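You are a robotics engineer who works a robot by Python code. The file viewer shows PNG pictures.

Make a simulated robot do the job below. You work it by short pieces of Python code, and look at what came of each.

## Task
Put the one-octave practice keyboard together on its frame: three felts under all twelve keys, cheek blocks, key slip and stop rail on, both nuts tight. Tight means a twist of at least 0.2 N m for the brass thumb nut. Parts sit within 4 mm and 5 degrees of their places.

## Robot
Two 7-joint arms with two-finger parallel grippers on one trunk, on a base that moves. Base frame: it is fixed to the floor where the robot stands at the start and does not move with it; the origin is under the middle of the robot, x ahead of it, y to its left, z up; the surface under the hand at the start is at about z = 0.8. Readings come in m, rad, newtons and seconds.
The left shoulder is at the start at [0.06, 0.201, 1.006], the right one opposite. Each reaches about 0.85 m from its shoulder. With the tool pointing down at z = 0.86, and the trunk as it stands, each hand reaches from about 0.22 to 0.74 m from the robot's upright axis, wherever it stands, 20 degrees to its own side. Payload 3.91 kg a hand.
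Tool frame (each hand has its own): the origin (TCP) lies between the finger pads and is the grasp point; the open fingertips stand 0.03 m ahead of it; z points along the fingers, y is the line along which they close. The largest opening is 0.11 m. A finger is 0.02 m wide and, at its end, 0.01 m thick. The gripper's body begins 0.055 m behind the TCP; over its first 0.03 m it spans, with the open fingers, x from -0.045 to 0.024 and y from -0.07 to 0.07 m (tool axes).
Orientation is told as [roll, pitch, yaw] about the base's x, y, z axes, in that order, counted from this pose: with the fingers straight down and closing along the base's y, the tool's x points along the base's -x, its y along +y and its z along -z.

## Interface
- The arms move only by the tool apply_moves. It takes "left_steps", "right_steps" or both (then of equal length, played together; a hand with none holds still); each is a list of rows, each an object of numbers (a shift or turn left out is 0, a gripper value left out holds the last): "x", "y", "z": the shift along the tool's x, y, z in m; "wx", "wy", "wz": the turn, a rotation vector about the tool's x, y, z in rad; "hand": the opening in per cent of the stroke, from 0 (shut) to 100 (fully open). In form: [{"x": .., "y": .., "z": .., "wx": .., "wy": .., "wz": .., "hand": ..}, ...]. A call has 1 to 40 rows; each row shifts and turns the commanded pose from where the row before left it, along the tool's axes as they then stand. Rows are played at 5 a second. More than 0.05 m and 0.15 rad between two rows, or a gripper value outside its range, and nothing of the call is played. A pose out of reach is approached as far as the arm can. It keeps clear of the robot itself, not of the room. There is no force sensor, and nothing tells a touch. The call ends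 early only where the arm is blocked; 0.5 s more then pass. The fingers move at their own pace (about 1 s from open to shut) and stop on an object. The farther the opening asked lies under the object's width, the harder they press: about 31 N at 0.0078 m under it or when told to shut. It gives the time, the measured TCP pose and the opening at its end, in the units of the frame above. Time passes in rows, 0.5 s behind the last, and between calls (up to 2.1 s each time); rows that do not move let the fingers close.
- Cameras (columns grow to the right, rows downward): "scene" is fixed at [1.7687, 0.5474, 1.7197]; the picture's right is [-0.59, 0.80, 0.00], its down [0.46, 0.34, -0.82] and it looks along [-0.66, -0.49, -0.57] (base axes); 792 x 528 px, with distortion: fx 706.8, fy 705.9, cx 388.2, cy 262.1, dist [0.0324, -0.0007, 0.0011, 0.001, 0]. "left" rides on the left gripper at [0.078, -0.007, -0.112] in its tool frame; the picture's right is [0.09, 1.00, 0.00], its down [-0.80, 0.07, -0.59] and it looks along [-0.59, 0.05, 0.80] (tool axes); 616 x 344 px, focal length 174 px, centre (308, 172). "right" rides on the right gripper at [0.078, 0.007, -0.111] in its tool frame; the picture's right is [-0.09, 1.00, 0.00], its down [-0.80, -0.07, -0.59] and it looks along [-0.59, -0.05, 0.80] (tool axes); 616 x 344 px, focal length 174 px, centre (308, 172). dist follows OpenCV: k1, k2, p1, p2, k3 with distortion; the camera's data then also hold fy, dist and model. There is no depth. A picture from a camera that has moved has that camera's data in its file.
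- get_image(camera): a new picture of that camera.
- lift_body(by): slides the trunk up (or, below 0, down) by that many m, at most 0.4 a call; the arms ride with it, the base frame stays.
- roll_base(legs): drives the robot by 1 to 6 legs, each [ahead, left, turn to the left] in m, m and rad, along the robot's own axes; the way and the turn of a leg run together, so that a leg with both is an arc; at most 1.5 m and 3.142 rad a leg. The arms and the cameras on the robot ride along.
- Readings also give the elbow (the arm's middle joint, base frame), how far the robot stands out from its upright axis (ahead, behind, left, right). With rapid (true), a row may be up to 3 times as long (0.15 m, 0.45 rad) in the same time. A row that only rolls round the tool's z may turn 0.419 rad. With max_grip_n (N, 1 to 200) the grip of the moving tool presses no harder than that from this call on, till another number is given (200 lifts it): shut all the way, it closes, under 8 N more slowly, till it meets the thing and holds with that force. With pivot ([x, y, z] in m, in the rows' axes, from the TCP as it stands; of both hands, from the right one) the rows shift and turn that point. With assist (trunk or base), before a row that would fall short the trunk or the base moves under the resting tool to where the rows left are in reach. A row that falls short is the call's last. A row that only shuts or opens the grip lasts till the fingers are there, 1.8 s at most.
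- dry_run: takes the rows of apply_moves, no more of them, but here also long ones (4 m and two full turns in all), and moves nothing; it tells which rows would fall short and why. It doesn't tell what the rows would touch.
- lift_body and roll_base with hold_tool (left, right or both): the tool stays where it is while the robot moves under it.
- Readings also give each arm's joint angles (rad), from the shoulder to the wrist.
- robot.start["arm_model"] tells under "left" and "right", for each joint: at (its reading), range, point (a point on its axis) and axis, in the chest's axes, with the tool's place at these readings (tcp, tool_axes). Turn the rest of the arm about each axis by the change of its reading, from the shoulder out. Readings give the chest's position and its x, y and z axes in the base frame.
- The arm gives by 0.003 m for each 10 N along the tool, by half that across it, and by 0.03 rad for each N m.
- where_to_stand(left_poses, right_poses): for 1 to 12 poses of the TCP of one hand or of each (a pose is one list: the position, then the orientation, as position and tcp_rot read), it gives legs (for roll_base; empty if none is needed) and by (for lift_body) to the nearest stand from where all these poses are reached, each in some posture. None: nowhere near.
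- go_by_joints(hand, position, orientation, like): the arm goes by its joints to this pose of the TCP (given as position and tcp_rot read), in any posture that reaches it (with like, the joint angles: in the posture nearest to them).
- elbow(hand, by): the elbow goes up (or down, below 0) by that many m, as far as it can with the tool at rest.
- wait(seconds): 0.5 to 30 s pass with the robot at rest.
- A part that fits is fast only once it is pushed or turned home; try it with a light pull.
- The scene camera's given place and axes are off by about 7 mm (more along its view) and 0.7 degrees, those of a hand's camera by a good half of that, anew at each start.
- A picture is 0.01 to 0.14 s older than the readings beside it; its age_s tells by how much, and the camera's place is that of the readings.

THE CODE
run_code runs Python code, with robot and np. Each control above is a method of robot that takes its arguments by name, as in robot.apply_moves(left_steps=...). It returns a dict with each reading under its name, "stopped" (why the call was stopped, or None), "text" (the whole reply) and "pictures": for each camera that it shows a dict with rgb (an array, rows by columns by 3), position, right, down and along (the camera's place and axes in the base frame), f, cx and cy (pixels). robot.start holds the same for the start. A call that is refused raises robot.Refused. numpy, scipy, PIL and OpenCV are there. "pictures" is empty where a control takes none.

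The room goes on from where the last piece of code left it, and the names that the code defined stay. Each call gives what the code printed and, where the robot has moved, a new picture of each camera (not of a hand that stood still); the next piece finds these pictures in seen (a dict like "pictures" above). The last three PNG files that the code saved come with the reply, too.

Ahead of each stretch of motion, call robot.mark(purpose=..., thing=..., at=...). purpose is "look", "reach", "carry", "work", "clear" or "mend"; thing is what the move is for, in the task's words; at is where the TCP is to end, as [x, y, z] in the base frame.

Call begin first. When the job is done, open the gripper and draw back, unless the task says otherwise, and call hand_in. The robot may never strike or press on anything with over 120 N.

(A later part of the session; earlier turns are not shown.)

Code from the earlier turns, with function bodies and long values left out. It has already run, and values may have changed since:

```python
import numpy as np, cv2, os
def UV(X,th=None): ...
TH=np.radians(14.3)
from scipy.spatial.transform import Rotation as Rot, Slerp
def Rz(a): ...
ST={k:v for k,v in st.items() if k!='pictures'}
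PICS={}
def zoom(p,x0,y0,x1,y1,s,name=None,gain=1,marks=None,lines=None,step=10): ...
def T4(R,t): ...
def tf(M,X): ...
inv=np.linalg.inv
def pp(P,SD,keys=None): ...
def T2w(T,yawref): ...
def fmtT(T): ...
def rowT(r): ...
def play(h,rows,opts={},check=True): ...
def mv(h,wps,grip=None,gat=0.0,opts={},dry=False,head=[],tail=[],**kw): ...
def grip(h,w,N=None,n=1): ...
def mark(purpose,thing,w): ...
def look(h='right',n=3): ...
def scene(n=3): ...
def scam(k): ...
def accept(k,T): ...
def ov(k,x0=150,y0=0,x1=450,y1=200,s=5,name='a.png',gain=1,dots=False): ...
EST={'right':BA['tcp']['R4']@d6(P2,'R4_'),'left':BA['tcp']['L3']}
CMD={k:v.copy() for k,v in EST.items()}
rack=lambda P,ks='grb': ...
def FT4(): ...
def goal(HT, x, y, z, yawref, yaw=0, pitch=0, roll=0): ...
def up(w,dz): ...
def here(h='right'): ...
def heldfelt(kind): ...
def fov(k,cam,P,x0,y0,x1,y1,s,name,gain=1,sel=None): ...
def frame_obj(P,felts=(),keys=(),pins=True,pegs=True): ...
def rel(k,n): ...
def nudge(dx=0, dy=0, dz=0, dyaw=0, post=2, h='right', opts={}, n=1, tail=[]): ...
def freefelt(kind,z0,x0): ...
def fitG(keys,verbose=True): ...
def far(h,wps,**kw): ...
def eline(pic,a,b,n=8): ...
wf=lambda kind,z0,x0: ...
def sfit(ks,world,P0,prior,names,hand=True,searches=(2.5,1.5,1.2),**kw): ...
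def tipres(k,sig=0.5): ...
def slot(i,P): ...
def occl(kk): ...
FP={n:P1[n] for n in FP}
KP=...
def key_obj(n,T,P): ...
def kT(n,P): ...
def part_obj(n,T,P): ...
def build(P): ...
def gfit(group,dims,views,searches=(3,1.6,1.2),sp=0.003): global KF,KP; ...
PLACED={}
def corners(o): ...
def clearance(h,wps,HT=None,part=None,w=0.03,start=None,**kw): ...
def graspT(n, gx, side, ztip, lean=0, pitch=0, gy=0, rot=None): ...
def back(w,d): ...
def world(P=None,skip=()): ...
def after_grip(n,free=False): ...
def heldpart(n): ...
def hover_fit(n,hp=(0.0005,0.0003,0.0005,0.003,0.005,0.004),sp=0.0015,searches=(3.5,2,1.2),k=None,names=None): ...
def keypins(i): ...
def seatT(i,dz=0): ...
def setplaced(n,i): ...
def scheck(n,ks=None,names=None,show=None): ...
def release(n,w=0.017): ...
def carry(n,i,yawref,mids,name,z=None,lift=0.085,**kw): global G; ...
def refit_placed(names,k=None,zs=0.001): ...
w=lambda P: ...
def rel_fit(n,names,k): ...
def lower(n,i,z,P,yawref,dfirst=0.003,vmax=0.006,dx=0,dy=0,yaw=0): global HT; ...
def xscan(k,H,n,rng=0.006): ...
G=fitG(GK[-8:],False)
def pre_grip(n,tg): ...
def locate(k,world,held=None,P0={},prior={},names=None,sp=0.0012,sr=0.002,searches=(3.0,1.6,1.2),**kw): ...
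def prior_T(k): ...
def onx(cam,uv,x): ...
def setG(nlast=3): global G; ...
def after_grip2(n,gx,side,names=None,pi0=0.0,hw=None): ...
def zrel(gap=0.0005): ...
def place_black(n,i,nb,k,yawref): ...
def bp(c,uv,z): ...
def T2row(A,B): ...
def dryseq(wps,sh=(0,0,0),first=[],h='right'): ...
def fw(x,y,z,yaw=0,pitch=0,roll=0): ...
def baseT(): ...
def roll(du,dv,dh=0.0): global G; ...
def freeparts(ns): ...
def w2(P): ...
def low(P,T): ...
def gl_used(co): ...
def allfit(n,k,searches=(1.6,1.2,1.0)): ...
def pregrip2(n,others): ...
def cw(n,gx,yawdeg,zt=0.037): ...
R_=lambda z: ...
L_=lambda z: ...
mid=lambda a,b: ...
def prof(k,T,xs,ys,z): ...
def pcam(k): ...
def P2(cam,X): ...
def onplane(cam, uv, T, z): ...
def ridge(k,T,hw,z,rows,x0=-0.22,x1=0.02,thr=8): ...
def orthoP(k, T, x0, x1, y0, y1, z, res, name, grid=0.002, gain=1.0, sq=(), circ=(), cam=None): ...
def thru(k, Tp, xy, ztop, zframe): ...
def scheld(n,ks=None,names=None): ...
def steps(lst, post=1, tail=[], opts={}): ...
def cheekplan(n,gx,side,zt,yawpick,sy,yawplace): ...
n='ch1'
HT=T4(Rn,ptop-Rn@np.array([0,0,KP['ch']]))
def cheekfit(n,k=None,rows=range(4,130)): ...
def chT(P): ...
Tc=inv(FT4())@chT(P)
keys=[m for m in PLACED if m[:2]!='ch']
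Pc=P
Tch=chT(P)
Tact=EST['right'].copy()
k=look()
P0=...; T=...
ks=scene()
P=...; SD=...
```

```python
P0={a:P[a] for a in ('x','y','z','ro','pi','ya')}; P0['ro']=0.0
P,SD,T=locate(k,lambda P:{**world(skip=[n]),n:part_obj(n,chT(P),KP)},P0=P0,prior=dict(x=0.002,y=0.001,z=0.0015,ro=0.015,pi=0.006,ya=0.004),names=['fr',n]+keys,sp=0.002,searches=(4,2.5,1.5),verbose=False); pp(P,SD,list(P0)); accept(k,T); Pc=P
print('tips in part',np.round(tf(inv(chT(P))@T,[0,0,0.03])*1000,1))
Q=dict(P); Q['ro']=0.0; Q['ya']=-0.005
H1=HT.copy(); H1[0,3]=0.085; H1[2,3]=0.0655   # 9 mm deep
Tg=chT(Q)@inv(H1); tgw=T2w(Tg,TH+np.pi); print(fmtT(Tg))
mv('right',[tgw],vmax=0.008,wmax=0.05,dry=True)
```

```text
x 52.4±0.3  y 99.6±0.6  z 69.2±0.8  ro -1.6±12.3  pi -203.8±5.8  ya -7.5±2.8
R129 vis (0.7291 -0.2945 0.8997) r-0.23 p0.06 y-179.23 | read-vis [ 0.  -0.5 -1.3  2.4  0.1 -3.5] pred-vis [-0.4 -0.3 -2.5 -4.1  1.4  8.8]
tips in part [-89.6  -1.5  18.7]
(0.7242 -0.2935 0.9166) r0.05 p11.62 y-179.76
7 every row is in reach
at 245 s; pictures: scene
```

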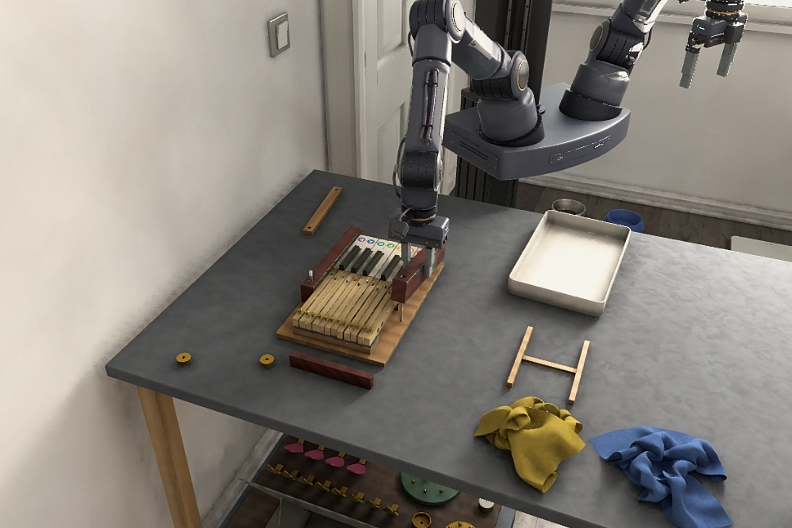

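```python
Q['z']=0.0703; H1[2,3]=0.066
Tg=chT(Q)@inv(H1); tgw=T2w(Tg,TH+np.pi)
mark('mend','cheek block (left)',tgw)
mv('right',[tgw],vmax=0.008,wmax=0.05,post=1,tail=[dict(hand=0.0)])
k=look(); P0=dict(Q); P0={a:P0[a] for a in ('x','y','z','ro','pi','ya')}
ks=scene(); P,SD=sfit(ks,lambda P:{**world(skip=[n]),n:part_obj(n,chT(P),KP)},P0,dict(x=0.002,y=0.002,z=0.003,ro=0.02,pi=0.03,ya=0.02),['fr',n,'ch2'],searches=(3,2,1.2)); pp(P,SD,list(P0)); P0={a:P[a] for a in P0}; P0['ro']=0
P,SD,T=locate(k,lambda P:{**world(skip=[n]),n:part_obj(n,chT(P),KP)},P0=P0,prior=dict(x=0.002,y=0.001,z=0.0015,ro=0.008,pi=0.006,ya=0.004),names=['fr',n]+keys,sp=0.002,searches=(4,2.5,1.5),verbose=False); pp(P,SD,list(P0)); accept(k,T); Pc=P
HT=inv(T)@chT(P); print(np.round(HT,4)); print('tips',np.round(tf(inv(HT),[0,0,0.03])*1000,1))
m=ridge(k,T@HT,KP['cw'],KP['ch'],range(4,130))
orthoP(k,T@HT,-0.01,0.01,-0.018,0.018,KP['ch'],0.00003,'b.png',gain=1.8,sq=[(0,0,0.008,0.008),(0,0,0.1,0.0294)],grid=0.002)
```

```text
right t=247.2 uvz=(0.7233 -0.2927 0.9183) roll 0.11 pitch 11.69 yaw 180.06 grip 0.0294 elbow [ 0.473 -0.349  1.343] q [ 1.08  0.53  0.14  1.59 -0.48  0.57 -2.81]
S132/fr n133 0.35px S132/ch2 n68 0.38px S132/ch1 n72 0.33px
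x 52.1±1.6  y 100.3±0.7  z 71.1±1.3  ro 13.4±9.4  pi -199.3±2.7  ya -1.7±1.8
x 51.7±0.4  y 99.7±0.4  z 70.1±0.9  ro 0.2±7.5  pi -199.6±5.8  ya 3.9±2.3
R131 vis (0.7232 -0.2936 0.9181) r0.23 p11.68 y179.93 | read-vis [ 0.2 -0.3 -1.   2.2  0.1 -1.9] pred-vis [ 0.8 -0.   0.1  4.2 -1.1 -5.4]
[[ 9.999e-01 -1.010e-02  4.400e-03  8.510e-02]
 [-1.010e-02 -9.999e-01  6.200e-03 -9.000e-04]
 [ 4.300e-03 -6.300e-03 -1.000e+00  6.630e-02]
 [ 0.000e+00  0.000e+00  0.000e+00  1.000e+00]]
tips [-85.2   0.2  35.9]
side -1 n 118 x -66..11 y0 -15.56 slope -6.5 rms 0.16
side 1 n 36 x -63..13 y0 14.50 slope -14.1 rms 0.11
centre y0 -0.53 mm, yaw -10.3 mrad, half width 15.26
at 247 s; pictures: scene, right, b.png
```

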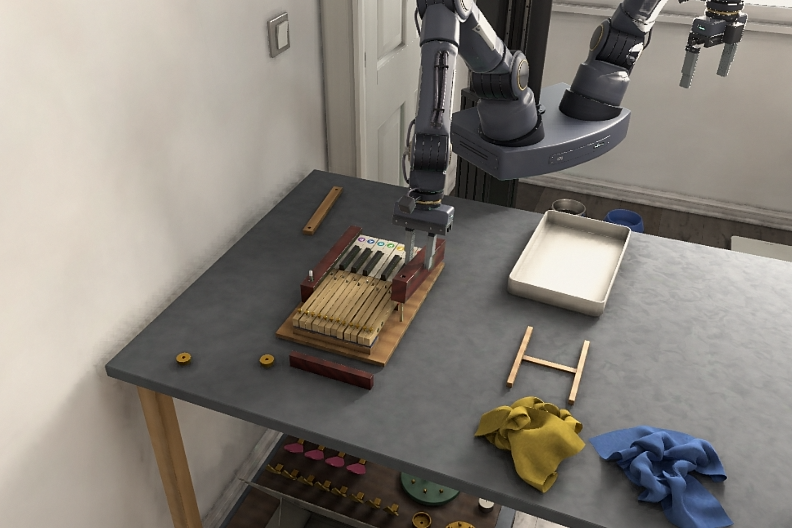

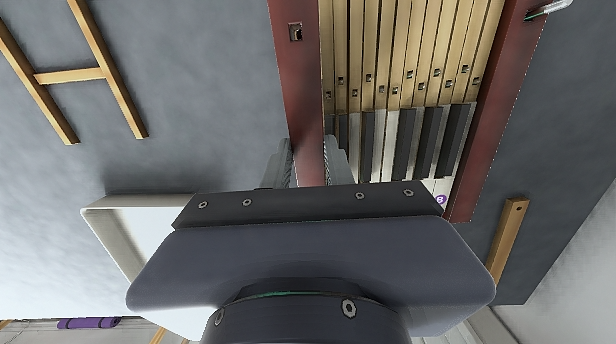

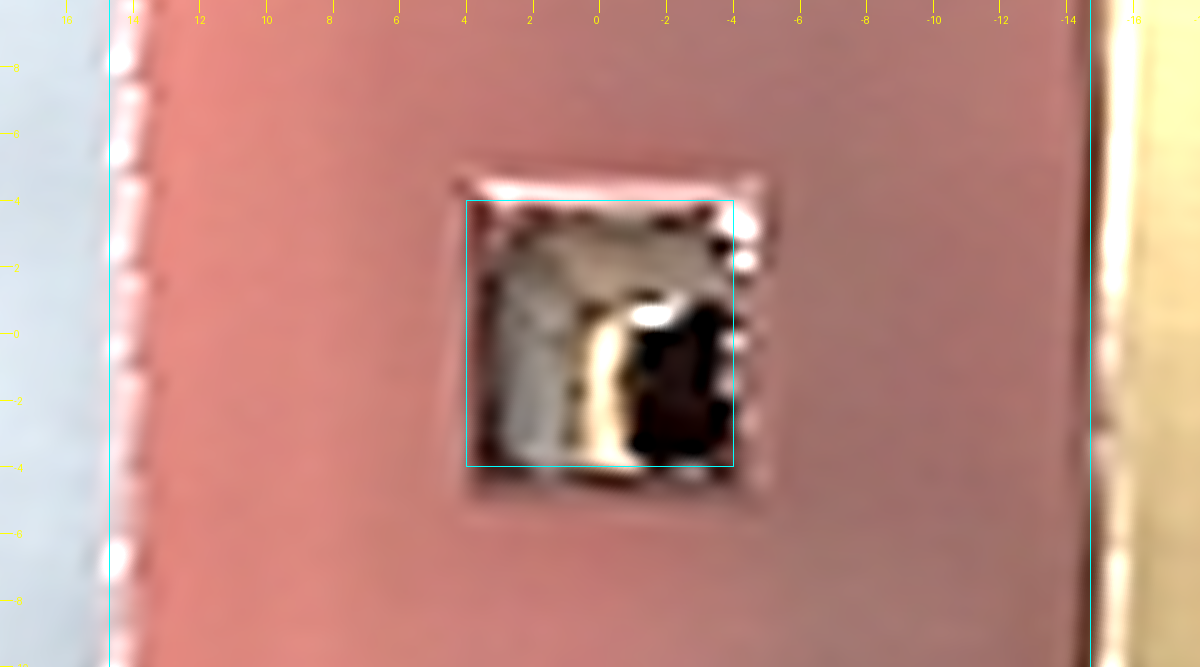

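```python
ptop=tf(HT,[0.0,-0.00035,KP['ch']]); Rn=np.diag([1.,-1,-1])@Rot.from_euler('xyz',[0.0,0.003,-0.003]).as_matrix()
HT=T4(Rn,ptop-Rn@np.array([0,0,KP['ch']])); print(np.round(HT,4)); A=inv(FT4())@EST['right']@HT; print(np.round(A[:3,3]*1000,1),np.round(Rot.from_matrix(A[:3,:3]).as_euler('xyz')*1000,1))
wps=[goal(HT,0.0508+0.5*(FP['sz']-z)*np.sin(-p_),y,z,180,pitch=p_,yaw=-0.002) for p_,y,z in ((-0.15,0.0989,0.0708),(-0.08,0.0986,0.0728),(0.0,0.0983,0.0745))]
mark('mend','cheek block (left)',wps[-1]); mv('right',wps,vmax=0.005,wmax=0.035,post=2,bmax=0.001)
k,m,A=cheekfit(n)
orthoP(k,PICS[k]['T']@HT,-0.008,0.008,-0.008,0.008,KP['ch'],0.00002,'b.png',gain=1.8,sq=[(0,0,0.008,0.008)],grid=0.001)
ks=scheld(n); ov(ks,360,190,480,330,7)
```

```text
[[ 1.00e+00  3.00e-03  3.00e-03  8.51e-02]
 [ 3.00e-03 -1.00e+00  0.00e+00 -2.00e-04]
 [ 3.00e-03  0.00e+00 -1.00e+00  6.63e-02]
 [ 0.00e+00  0.00e+00  0.00e+00  1.00e+00]]
[51.8 99.1 70.1] [  -3.3 -200.9   -9.5]
right t=249.4 uvz=(0.7361 -0.2956 0.9418) roll -0.40 pitch 0.00 yaw 180.46 grip 0.0294 elbow [ 0.483 -0.348  1.329] q [ 1.11  0.59  0.21  1.35 -0.38  0.95 -2.94]
R133/k3 n76 0.70px R133/F n34 0.28px R133/E n59 0.33px R133/B n75 0.42px R133/k1 n77 0.51px R133/k4 n65 0.46px R133/k5 n76 0.36px R133/fr n9 0.46px R133/A n38 0.24px R133/G n37 0.69px R133/C n36 0.50px R133/k2 n70 0.57px R133/D n91 0.40px
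R133 vis (0.7349 -0.2952 0.9417) r-0.26 p0.01 y-179.79 | read-vis [ 0.6  0.8 -0.3  2.1 -0.1 -3.9] pred-vis [-1.1  0.1  0.9 -4.6  2.8 -2.4]
side -1 n 115 x -66..11 y0 -15.36 slope 7.8 rms 0.16
side 1 n 42 x -63..14 y0 14.86 slope -0.8 rms 0.12
centre y0 -0.25 mm, yaw 3.5 mrad, half width 15.37
ch1 in frame: xyz mm [51.76 98.47 75.13] rpy mrad [ 4.6  2.8 -4.4]
S134/fr n133 0.36px S134/ch1 n72 0.35px
h0 -0.2±0.9  h1 0.7±0.4  h2 0.5±0.8  h3 7.8±7.3  h4 -6.3±6.9  h5 12.9±2.9
ch1 in frame: xyz mm [51.52 99.18 75.64] rpy mrad [12.4 -3.6  8.5]
at 249 s; pictures: scene, right, b.png, a.png
```

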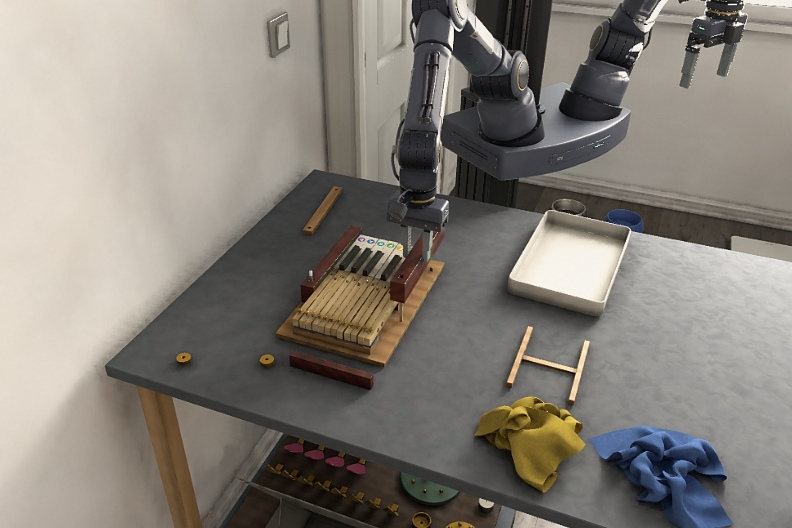

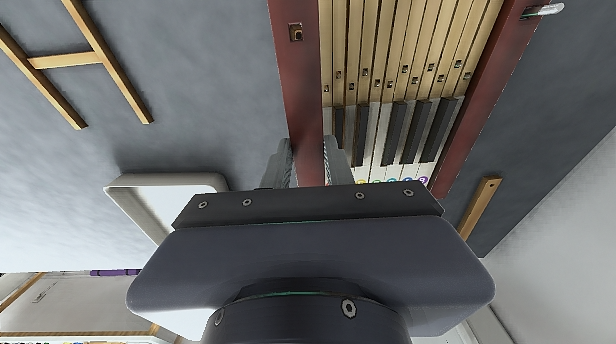

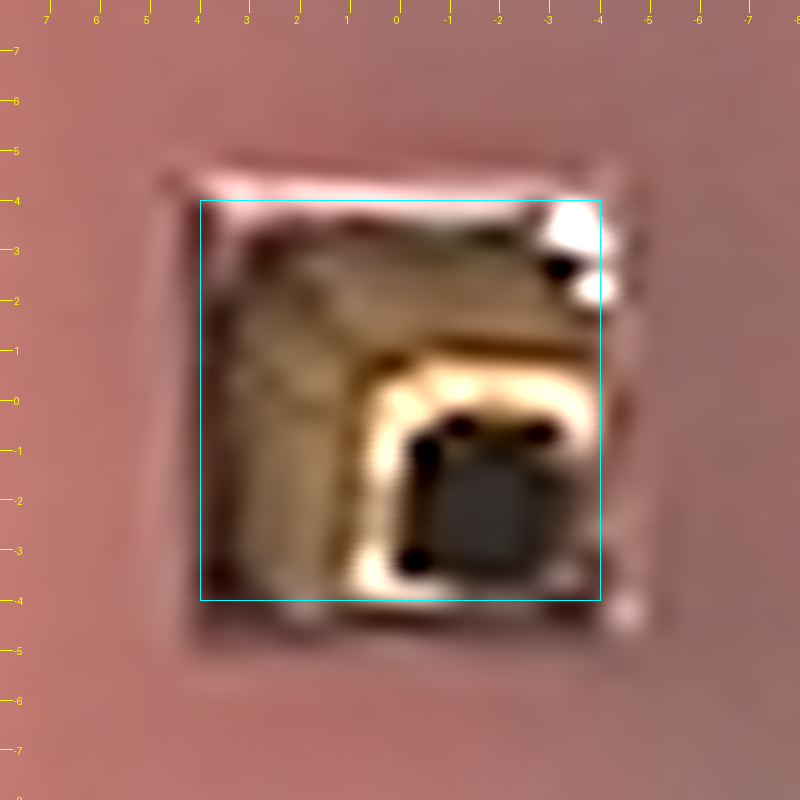

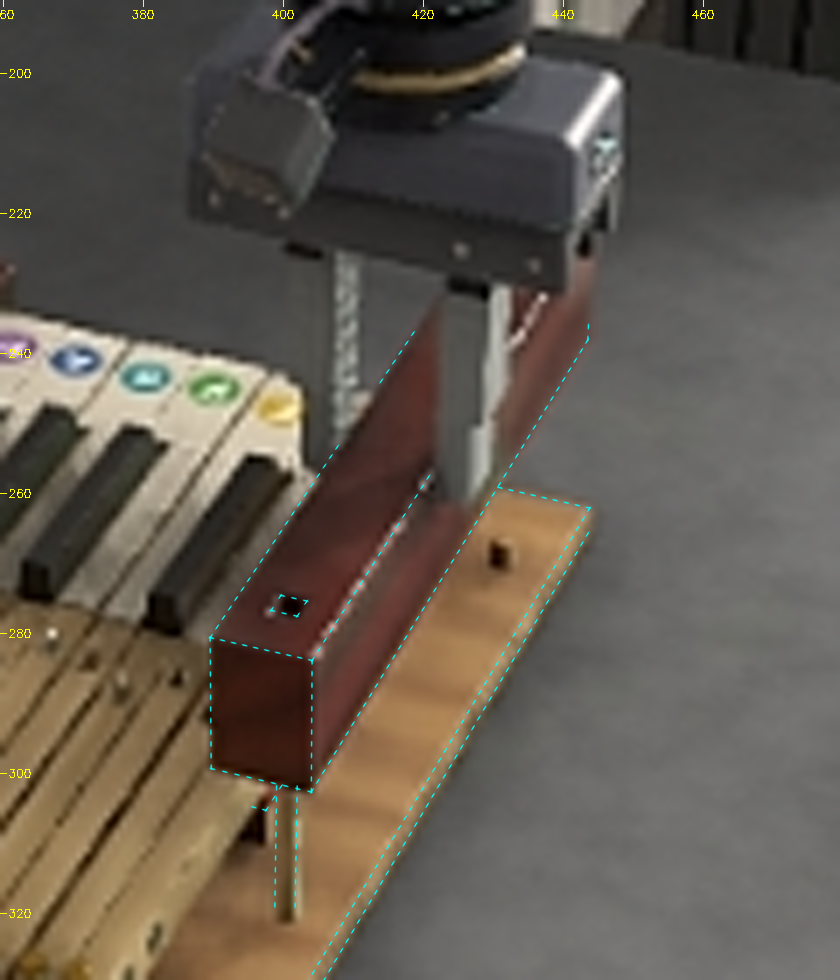

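```python
mark('carry','cheek block (left)',up(here(),-0.06))
steps([(0,-0.0001,-0.002),(0,0,-0.002)],post=1)
k,m,A=cheekfit(n)
orthoP(k,PICS[k]['T']@HT,-0.008,0.008,-0.008,0.008,KP['ch'],0.00002,'b.png',gain=1.8,sq=[(0,0,0.008,0.008)],grid=0.001)
```

```text
right t=250.1 uvz=(0.7343 -0.2959 0.9378) roll -0.29 pitch 0.17 yaw 180.57 grip 0.0294 elbow [ 0.485 -0.352  1.329] q [ 1.11  0.6   0.21  1.35 -0.39  0.94 -2.94]
R135/k3 n79 0.66px R135/F n34 0.24px R135/E n62 0.35px R135/B n73 0.38px R135/k1 n76 0.57px R135/k4 n67 0.48px R135/k5 n79 0.38px R135/fr n7 0.42px R135/A n39 0.25px R135/G n35 0.68px R135/C n33 0.47px R135/k2 n72 0.56px R135/D n93 0.44px
R135 vis (0.7349 -0.2953 0.9379) r-0.26 p0.10 y-179.75 | read-vis [-0.1  1.1  0.7  1.   0.9 -3.9] pred-vis [-0.  -0.   0.3  0.  -1.6  0.6]
side -1 n 120 x -66..11 y0 -15.34 slope 7.2 rms 0.17
side 1 n 39 x -63..14 y0 14.87 slope -1.2 rms 0.10
centre y0 -0.24 mm, yaw 3.0 mrad, half width 15.35
ch1 in frame: xyz mm [51.91 98.41 71.55] rpy mrad [ 4.5  1.2 -3.7]
at 250 s; pictures: scene, right, b.png
```

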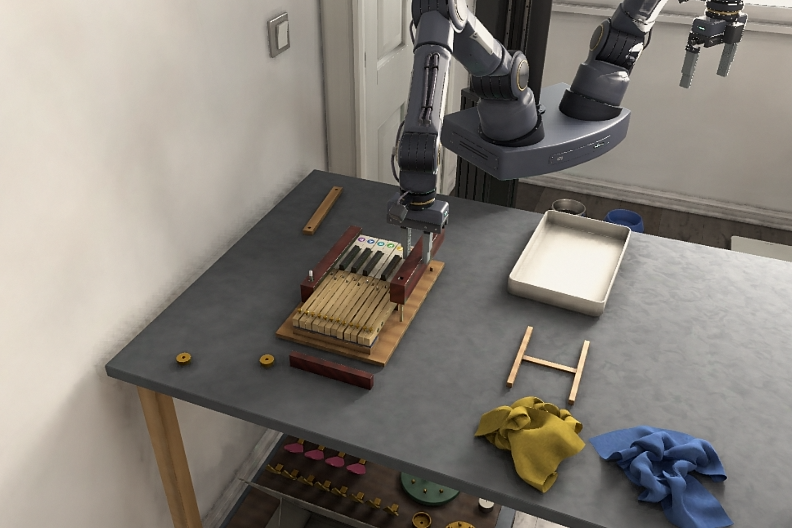

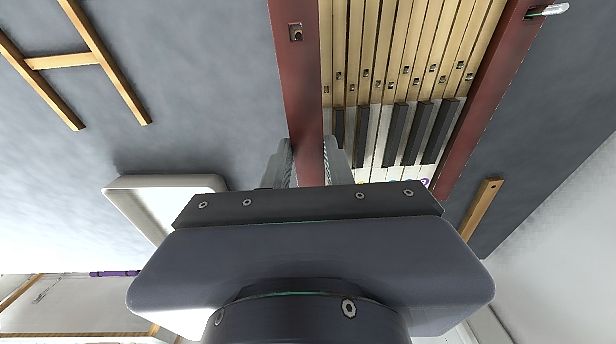

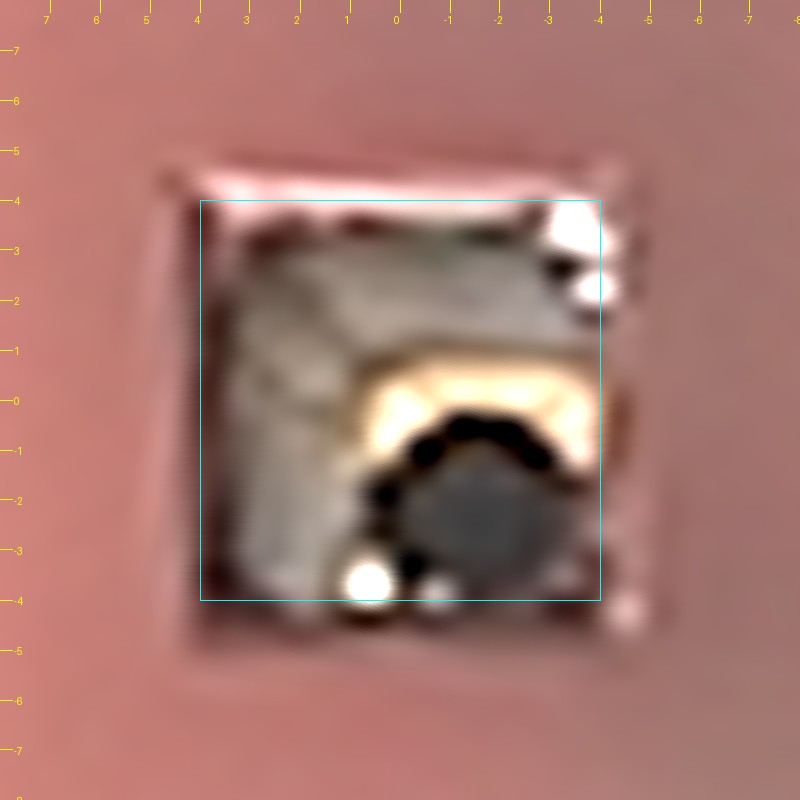

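```python
steps([(-0.0006,0,-0.0005),(0,0,-0.001),(0,0,-0.002),(0,0,-0.002)],post=1)
k,m,A=cheekfit(n)
orthoP(k,PICS[k]['T']@HT,-0.008,0.008,-0.008,0.008,KP['ch'],0.00002,'b.png',gain=1.8,sq=[(0,0,0.008,0.008)],grid=0.001)
```

```text
right t=251.4 uvz=(0.7341 -0.2955 0.9319) roll -0.29 pitch 0.17 yaw 180.63 grip 0.0294 elbow [ 0.489 -0.351  1.326] q [ 1.11  0.61  0.21  1.35 -0.39  0.93 -2.94]
R136/k3 n109 0.59px R136/F n34 0.23px R136/E n64 0.34px R136/B n72 0.38px R136/k1 n78 0.58px R136/k4 n71 0.46px R136/k5 n81 0.37px R136/fr n8 0.42px R136/A n67 0.22px R136/G n36 0.67px R136/C n45 0.63px R136/k2 n69 0.57px R136/D n95 0.37px
R136 vis (0.7335 -0.2959 0.9331) r-0.16 p0.13 y-179.67 | read-vis [ 1.1  0.   0.8  2.6  0.4 -4.6] pred-vis [ 0.8 -0.6  0.6  1.8 -0.4  1.4]
side -1 n 104 x -66..11 y0 -15.49 slope 4.9 rms 0.18
side 1 n 36 x -63..12 y0 15.11 slope 1.5 rms 0.17
centre y0 -0.19 mm, yaw 3.2 mrad, half width 15.40
ch1 in frame: xyz mm [50.55 97.83 66.73] rpy mrad [ 2.8  0.7 -2.3]
at 251 s; pictures: scene, right, b.png
```

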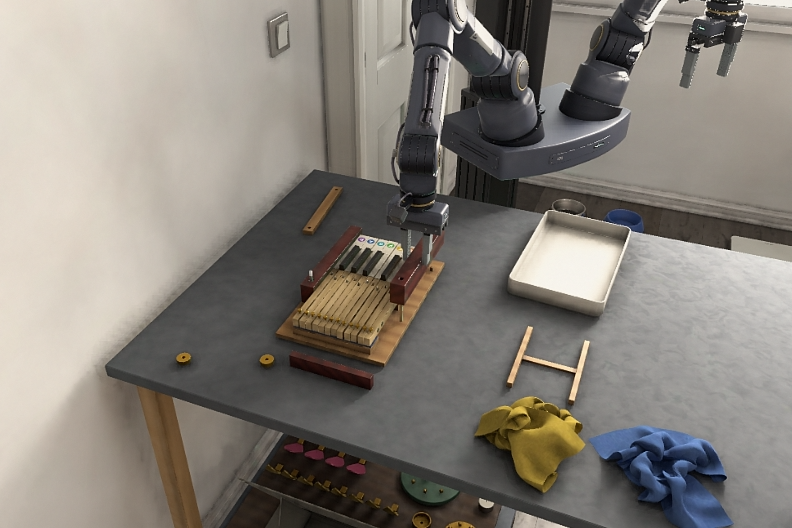

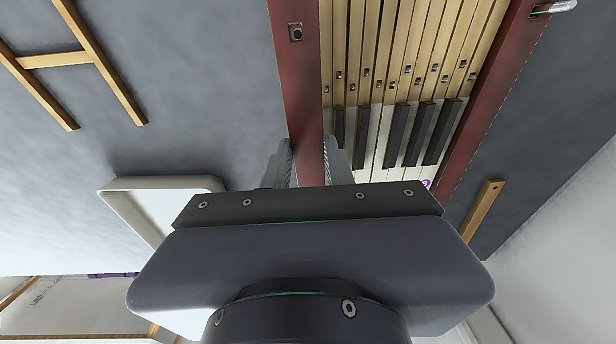

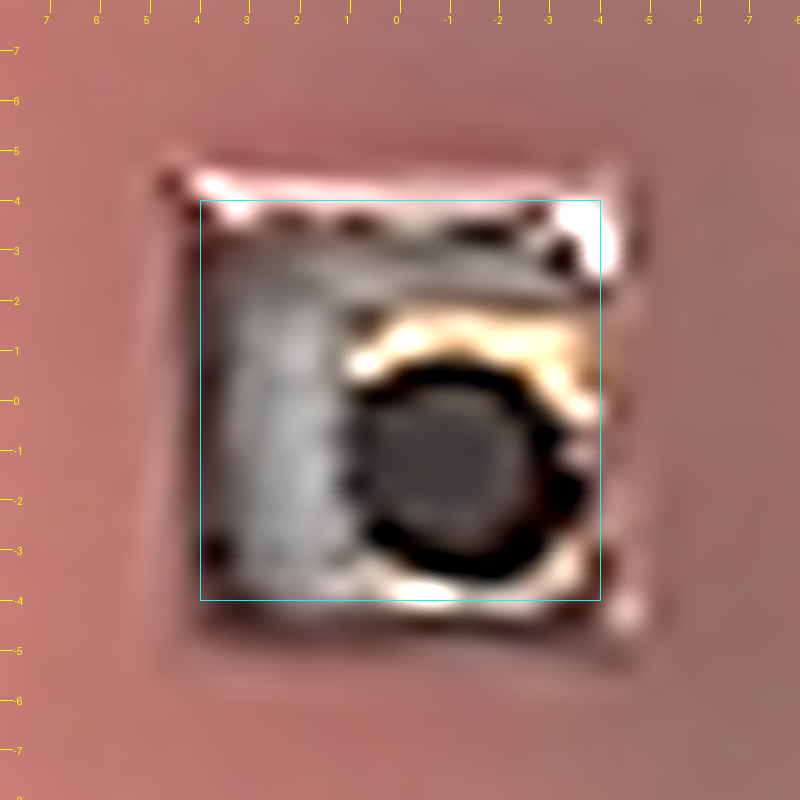

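```python
mark('mend','cheek block (left)',up(here(),0.0035))
steps([(0,0,0.002),(0,0,0.002)],post=1)
k,m,A=cheekfit(n)
orthoP(k,PICS[k]['T']@HT,-0.008,0.008,-0.008,0.008,KP['ch'],0.00002,'b.png',gain=1.8,sq=[(0,0,0.008,0.008)],grid=0.001)
ks=scheld(n)
```

```text
right t=252.2 uvz=(0.7340 -0.2957 0.9360) roll -0.29 pitch -0.11 yaw 180.63 grip 0.0294 elbow [ 0.487 -0.352  1.326] q [ 1.11  0.6   0.21  1.35 -0.39  0.94 -2.94]
R137/k3 n97 0.64px R137/F n34 0.19px R137/E n63 0.33px R137/B n73 0.37px R137/k1 n79 0.54px R137/k4 n68 0.38px R137/k5 n79 0.36px R137/fr n7 0.41px R137/A n56 0.22px R137/G n33 0.64px R137/C n34 0.67px R137/k2 n70 0.61px R137/D n92 0.36px
R137 vis (0.7342 -0.2961 0.9351) r-0.19 p-0.27 y-179.59 | read-vis [-0.   0.3 -0.6  2.3  2.  -3.8] pred-vis [-0.7 -0.2 -2.  -0.5  7.   1.3]
side -1 n 108 x -66..11 y0 -15.53 slope 4.4 rms 0.15
side 1 n 37 x -63..12 y0 15.10 slope 1.3 rms 0.17
centre y0 -0.21 mm, yaw 2.9 mrad, half width 15.41
ch1 in frame: xyz mm [50.81 97.75 68.15] rpy mrad [ 3.2  7.7 -1. ]
S138/fr n133 0.36px S138/ch1 n71 0.30px
h0 -0.3±0.9  h1 0.4±0.4  h2 2.2±0.8  h3 -6.7±7.1  h4 -25.2±7.1  h5 7.6±3.0
ch1 in frame: xyz mm [50.52 98.11 70.37] rpy mrad [ -3.6 -17.5   6.6]
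at 252 s; pictures: scene, b.png
```

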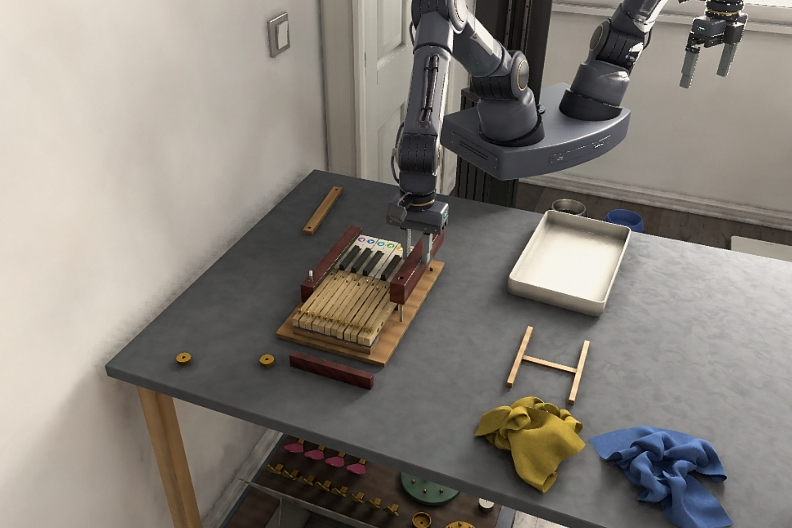

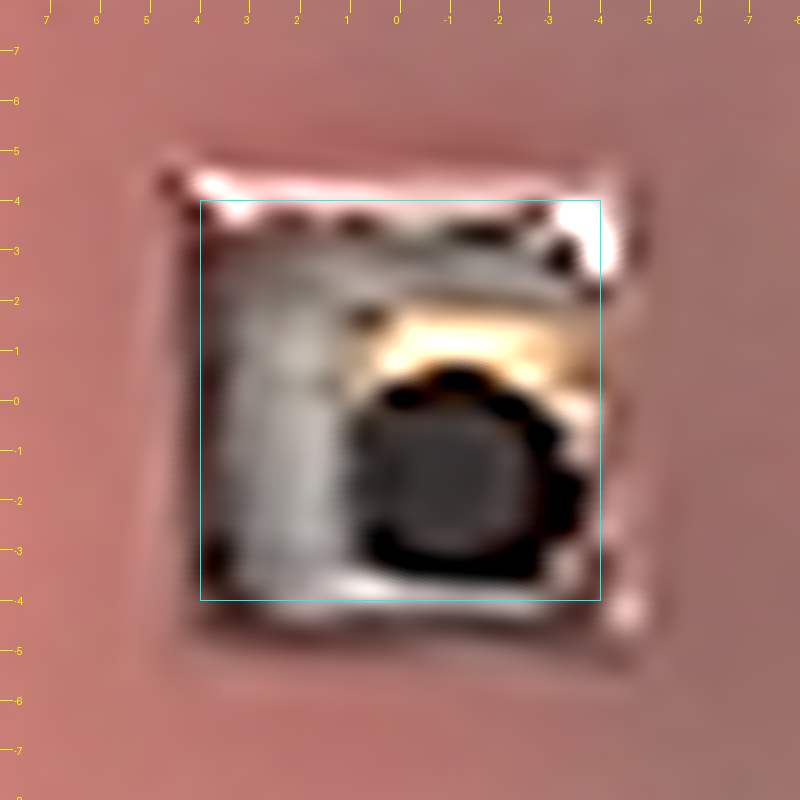

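```python
def repitch(H,pv,a):
    C=T4(np.eye(3),pv); return H@C@T4(Rot.from_euler('y',a).as_matrix(),[0,0,0])@inv(C)
Hold=HT.copy(); HT=repitch(Hold,[-0.085,0,0.040],-0.029)@T4(Rz(0.002),[0,-0.0002,0])
def holeview(k,name='b.png'):
    # the view rectified on the hole's lower mouth: the stud's circle drawn at its modelled place
    Tp=PICS[k]['T']@HT; s=tf(inv(Tp)@FT4(),[STUD[0],STUD[1],FP['sz']]); print('model stud in part',np.round(s*1000,2))
    orthoP(k,Tp,-0.008,0.008,-0.008,0.008,float(np.clip(s[2],0,KP['ch'])),0.00002,name,gain=1.8,sq=[(0,0,0.0074,0.0074)],circ=[(s[0],s[1],0.0029)],grid=0.001)
STUD=(0.0508,0.0982)
A=inv(FT4())@EST['right']@HT; print(np.round(A[:3,3]*1000,2),np.round(Rot.from_matrix(A[:3,:3]).as_euler('xyz')*1000,1)); holeview(k)
```

```text
[51.95 97.54 70.62] [  3.2 -21.3   0.9]
model stud in part [-0.96  0.68  8.81]
at 252 s; pictures: b.png
```

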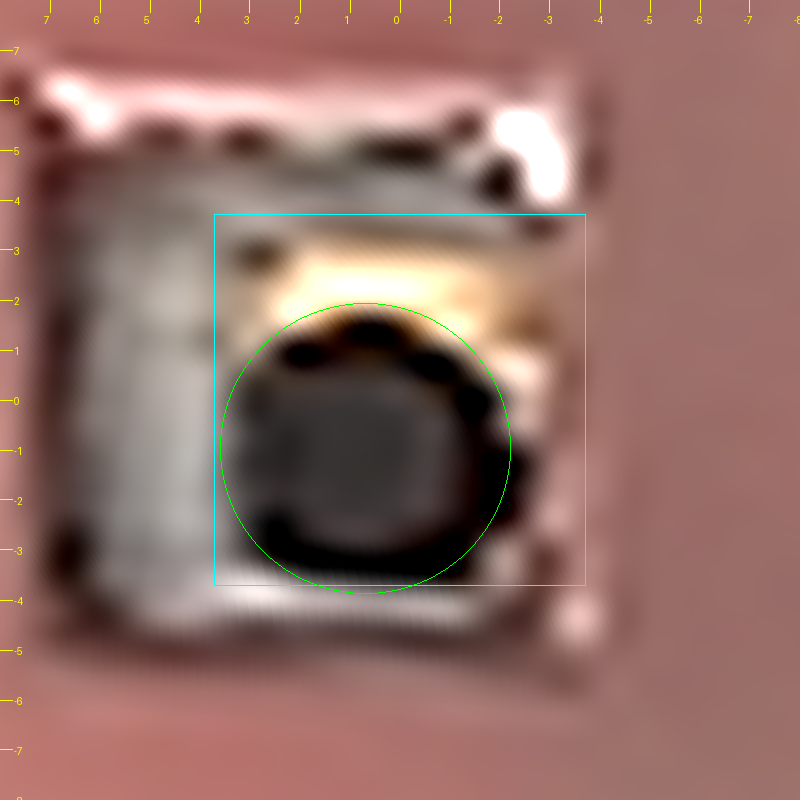

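```python
gl=goal(HT,0.0509,0.0980,0.0712,180,pitch=0.0,yaw=-0.001)
mark('mend','cheek block (left)',gl); mv('right',[gl],vmax=0.002,wmax=0.012,post=1)
k,m,A=cheekfit(n); holeview(k)
```

```text
right t=253.2 uvz=(0.7341 -0.2942 0.9395) roll 0.11 pitch -1.03 yaw 180.52 grip 0.0294 elbow [ 0.488 -0.349  1.327] q [ 1.1   0.61  0.21  1.33 -0.39  0.97 -2.93]
R139/k3 n81 0.66px R139/F n34 0.26px R139/E n62 0.36px R139/B n75 0.29px R139/k1 n73 0.54px R139/k4 n54 0.31px R139/k5 n82 0.41px R139/fr n9 0.47px R139/A n42 0.26px R139/G n37 0.68px R139/C n40 0.41px R139/k2 n70 0.59px R139/D n80 0.30px
R139 vis (0.7352 -0.2946 0.9382) r0.18 p-1.14 y-179.68 | read-vis [-0.7  0.1 -1.   1.4  2.6 -3.6] pred-vis [-0.7  0.7  0.8  3.2 -6.   0.4]
side -1 n 119 x -65..11 y0 -15.19 slope 6.0 rms 0.16
side 1 n 38 x -63..12 y0 14.87 slope -6.4 rms 0.17
centre y0 -0.16 mm, yaw -0.2 mrad, half width 15.40
ch1 in frame: xyz mm [51.97 98.52 72.46] rpy mrad [-3.2 -6.  -0.5]
model stud in part [-1.13 -0.34  6.96]
at 253 s; pictures: scene, b.png
```

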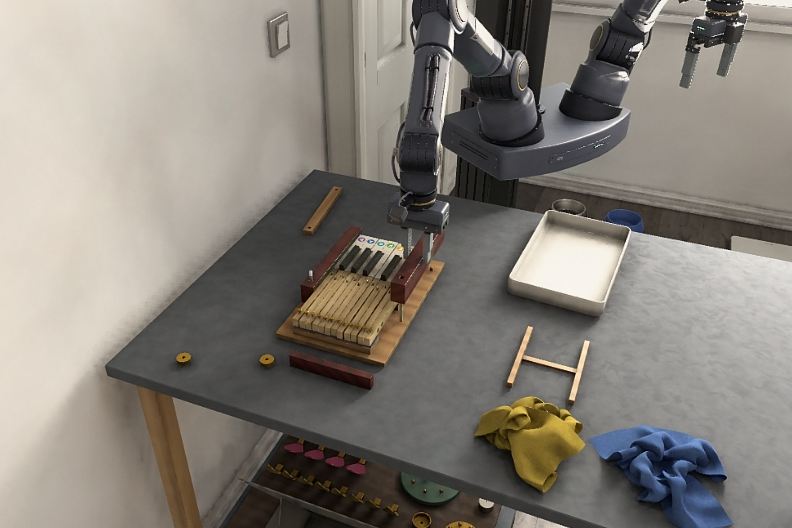

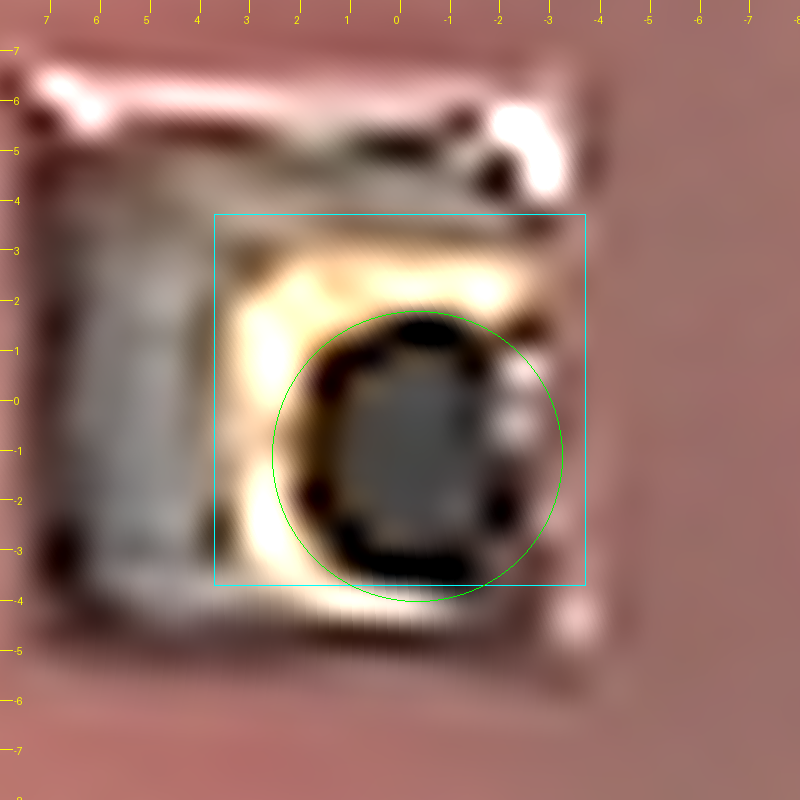

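```python
steps([(-0.0009,-0.0002,-0.001)],post=1)
k,m,A=cheekfit(n); holeview(k)
```

```text
right t=254.0 uvz=(0.7346 -0.2952 0.9361) roll 0.11 pitch -1.03 yaw 180.52 grip 0.0294 elbow [ 0.488 -0.349  1.327] q [ 1.1   0.61  0.21  1.34 -0.39  0.97 -2.93]
R140/k3 n87 0.64px R140/F n34 0.21px R140/E n62 0.35px R140/B n74 0.30px R140/k1 n78 0.54px R140/k4 n55 0.40px R140/k5 n80 0.40px R140/fr n6 0.47px R140/A n49 0.22px R140/G n36 0.67px R140/C n24 0.40px R140/k2 n70 0.58px R140/D n81 0.28px
R140 vis (0.7343 -0.2951 0.9369) r0.25 p-1.11 y-179.59 | read-vis [-0.1  0.2  0.   1.5  1.  -1.6] pred-vis [ 0.1 -0.3 -0.4  1.2 -0.6  1.5]
side -1 n 115 x -63..11 y0 -15.22 slope 6.0 rms 0.18
side 1 n 44 x -63..12 y0 14.86 slope -6.6 rms 0.16
centre y0 -0.18 mm, yaw -0.3 mrad, half width 15.42
ch1 in frame: xyz mm [51.01 98.07 71.13] rpy mrad [-4.4 -6.7  1.1]
model stud in part [-0.16  0.09  8.28]
at 254 s; pictures: scene, b.png
```

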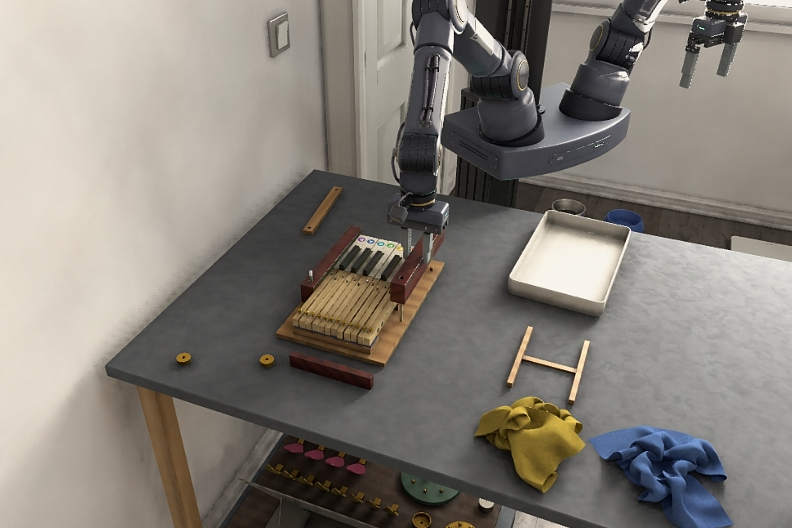

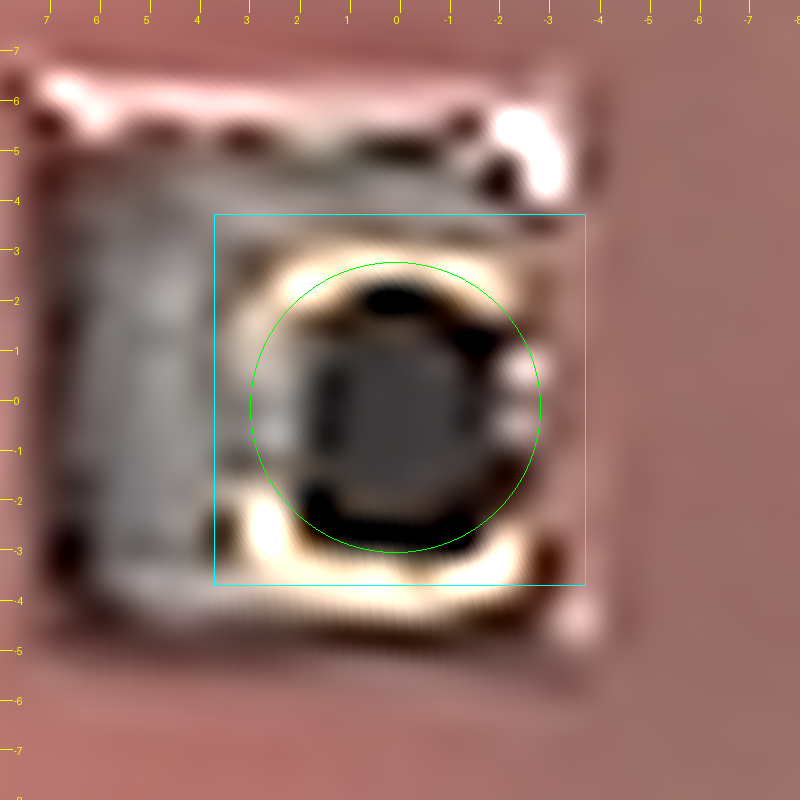

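```python
mark('carry','cheek block (left)',up(here(),-0.058))
steps([(0,0,-0.002),(0,0,-0.002),(0,0,-0.001)],post=1)
k,m,A=cheekfit(n); holeview(k)
```

```text
right t=254.8 uvz=(0.7347 -0.2958 0.9333) roll 0.11 pitch -1.03 yaw 180.52 grip 0.0294 elbow [ 0.489 -0.35   1.323] q [ 1.1   0.61  0.2   1.34 -0.39  0.96 -2.93]
R141/k3 n104 0.59px R141/F n35 0.29px R141/E n63 0.39px R141/B n75 0.32px R141/k1 n79 0.55px R141/k4 n55 0.31px R141/k5 n83 0.38px R141/fr n7 0.54px R141/A n67 0.20px R141/G n34 0.67px R141/C n24 0.33px R141/k2 n72 0.60px R141/D n82 0.24px
R141 vis (0.7337 -0.2953 0.9326) r0.26 p-1.09 y-179.61 | read-vis [ 0.9  1.  -1.1  2.1  1.4 -2.8] pred-vis [ 0.5 -0.2  0.8  0.3 -0.3 -0.3]
side -1 n 98 x -62..11 y0 -15.12 slope 5.3 rms 0.17
side 1 n 38 x -63..12 y0 14.93 slope -4.6 rms 0.17
centre y0 -0.09 mm, yaw 0.3 mrad, half width 15.32
ch1 in frame: xyz mm [50.53 97.81 66.93] rpy mrad [-4.7 -7.   0.8]
model stud in part [ 0.36  0.33 12.48]
at 255 s; pictures: scene, right, b.png
```

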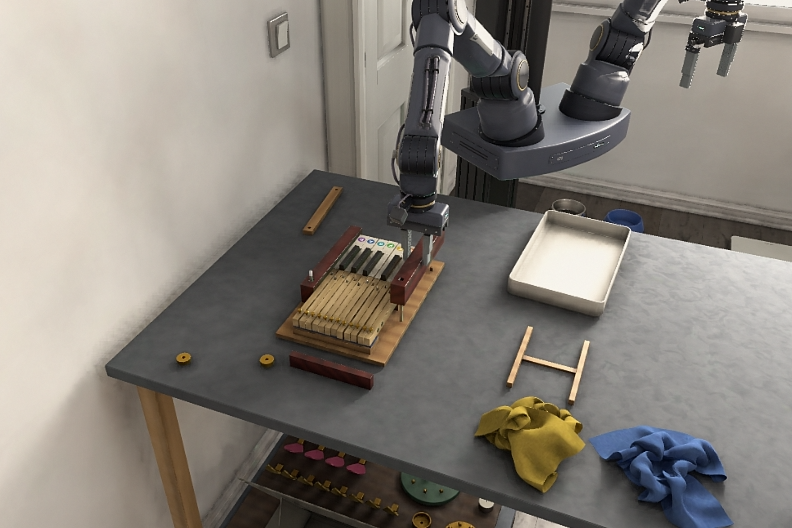

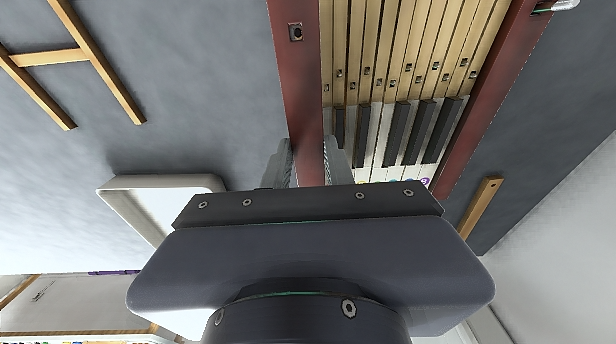

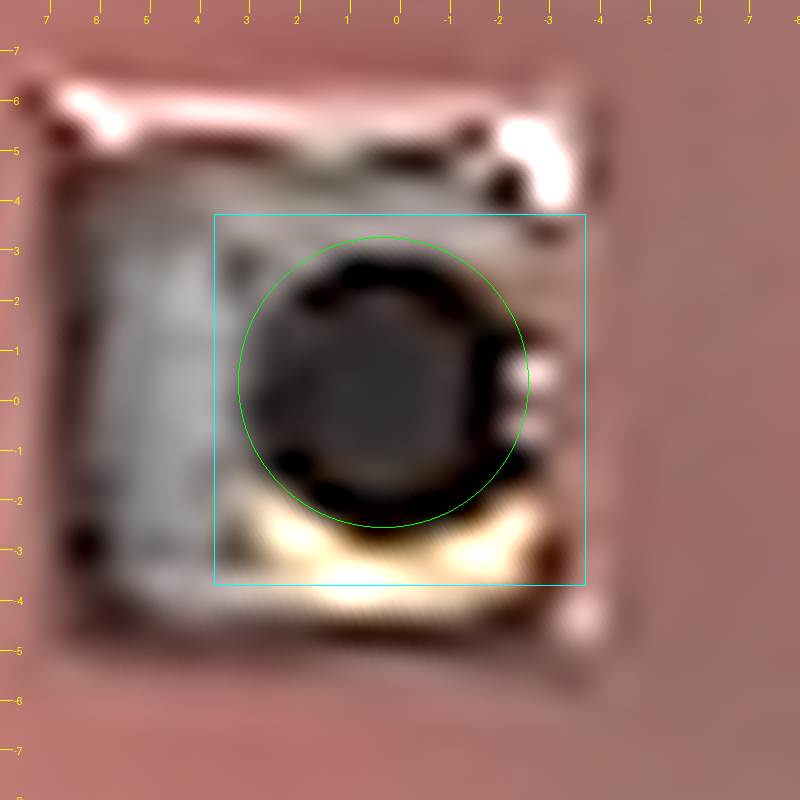

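```python
def tiltchk(k0,k1):
    # width of the block's top in the far image rows tells if its rear end has risen in the grip
    out=[]
    for kk in (k0,k1):
        im=np.asarray(PICS[kk]['rgb'],float); r=(im[:,:,0]-0.5*(im[:,:,1]+im[:,:,2]))[2:14,255:300].mean(0); lo,hi=r[:6].mean(),r[-12:].mean(); out.append(np.clip((r-lo)/(hi-lo),0,1).sum())
    print('left edge moved by %.2f px'%(out[1]-out[0])); return out[1]-out[0]
k0=k; tiltchk('R135','R136'); tiltchk('R140','R141')
steps([(0.0002,0.0002,-0.003),(0,0,-0.004),(0,0,-0.004)],post=0)
k=look(); d=tiltchk(k0,k)
if abs(d)<0.3:
    steps([(0,0,-0.005),(0,0,-0.007),(0,0,-0.007),(0,0,-0.007),(0,0,-0.005)],post=1); k=look(); tiltchk(k0,k)
k,m,A=cheekfit(n,k); holeview(k)
ks=scheld(n); ov(ks,370,220,470,330,8)
```

```text
left edge moved by 0.61 px
left edge moved by 0.07 px
right t=255.9 uvz=(0.7339 -0.2960 0.9203) roll 0.11 pitch -1.03 yaw 180.52 grip 0.0294 elbow [ 0.494 -0.352  1.318] q [ 1.1   0.64  0.2   1.34 -0.4   0.94 -2.93]
left edge moved by 0.01 px
right t=257.5 uvz=(0.7336 -0.2945 0.8899) roll 0.11 pitch -1.03 yaw 180.52 grip 0.0294 elbow [ 0.505 -0.354  1.301] q [ 1.1   0.7   0.19  1.34 -0.41  0.88 -2.92]
left edge moved by -0.16 px
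R143/k3 n112 0.52px R143/F n25 0.23px R143/E n55 0.50px R143/B n59 0.33px R143/k1 n39 0.46px R143/k4 n62 0.34px R143/k5 n90 0.48px R143/fr n3 0.07px R143/A n77 0.38px R143/G n38 0.54px R143/C n11 0.40px R143/k2 n56 0.50px R143/D n52 0.30px
R143 vis (0.7340 -0.2951 0.8893) r0.25 p-0.98 y-179.62 | read-vis [ 0.3 -0.  -1.1  2.1 -0.4 -1.7] pred-vis [-0.1  0.1 -1.3 -0.3 -1.9 -0.2]
side -1 n 93 x -65..11 y0 -14.73 slope 1.2 rms 0.20
side 1 n 62 x -62..12 y0 14.80 slope -4.0 rms 0.19
centre y0 0.03 mm, yaw -1.4 mrad, half width 14.92
ch1 in frame: xyz mm [50.89 98.06 23.79] rpy mrad [-4.4 -9.   0.6]
model stud in part [ 0.41 -0.1  55.62]
S144/fr n121 0.34px S144/ch1 n63 0.37px
h0 -0.3±0.9  h1 0.9±0.5  h2 0.4±0.9  h3 -2.9±7.8  h4 -7.1±12.1  h5 8.7±5.4
ch1 in frame: xyz mm [50.62 98.93 24.17] rpy mrad [ -7.4 -16.    9.3]
at 258 s; pictures: scene, right, b.png, a.png
```

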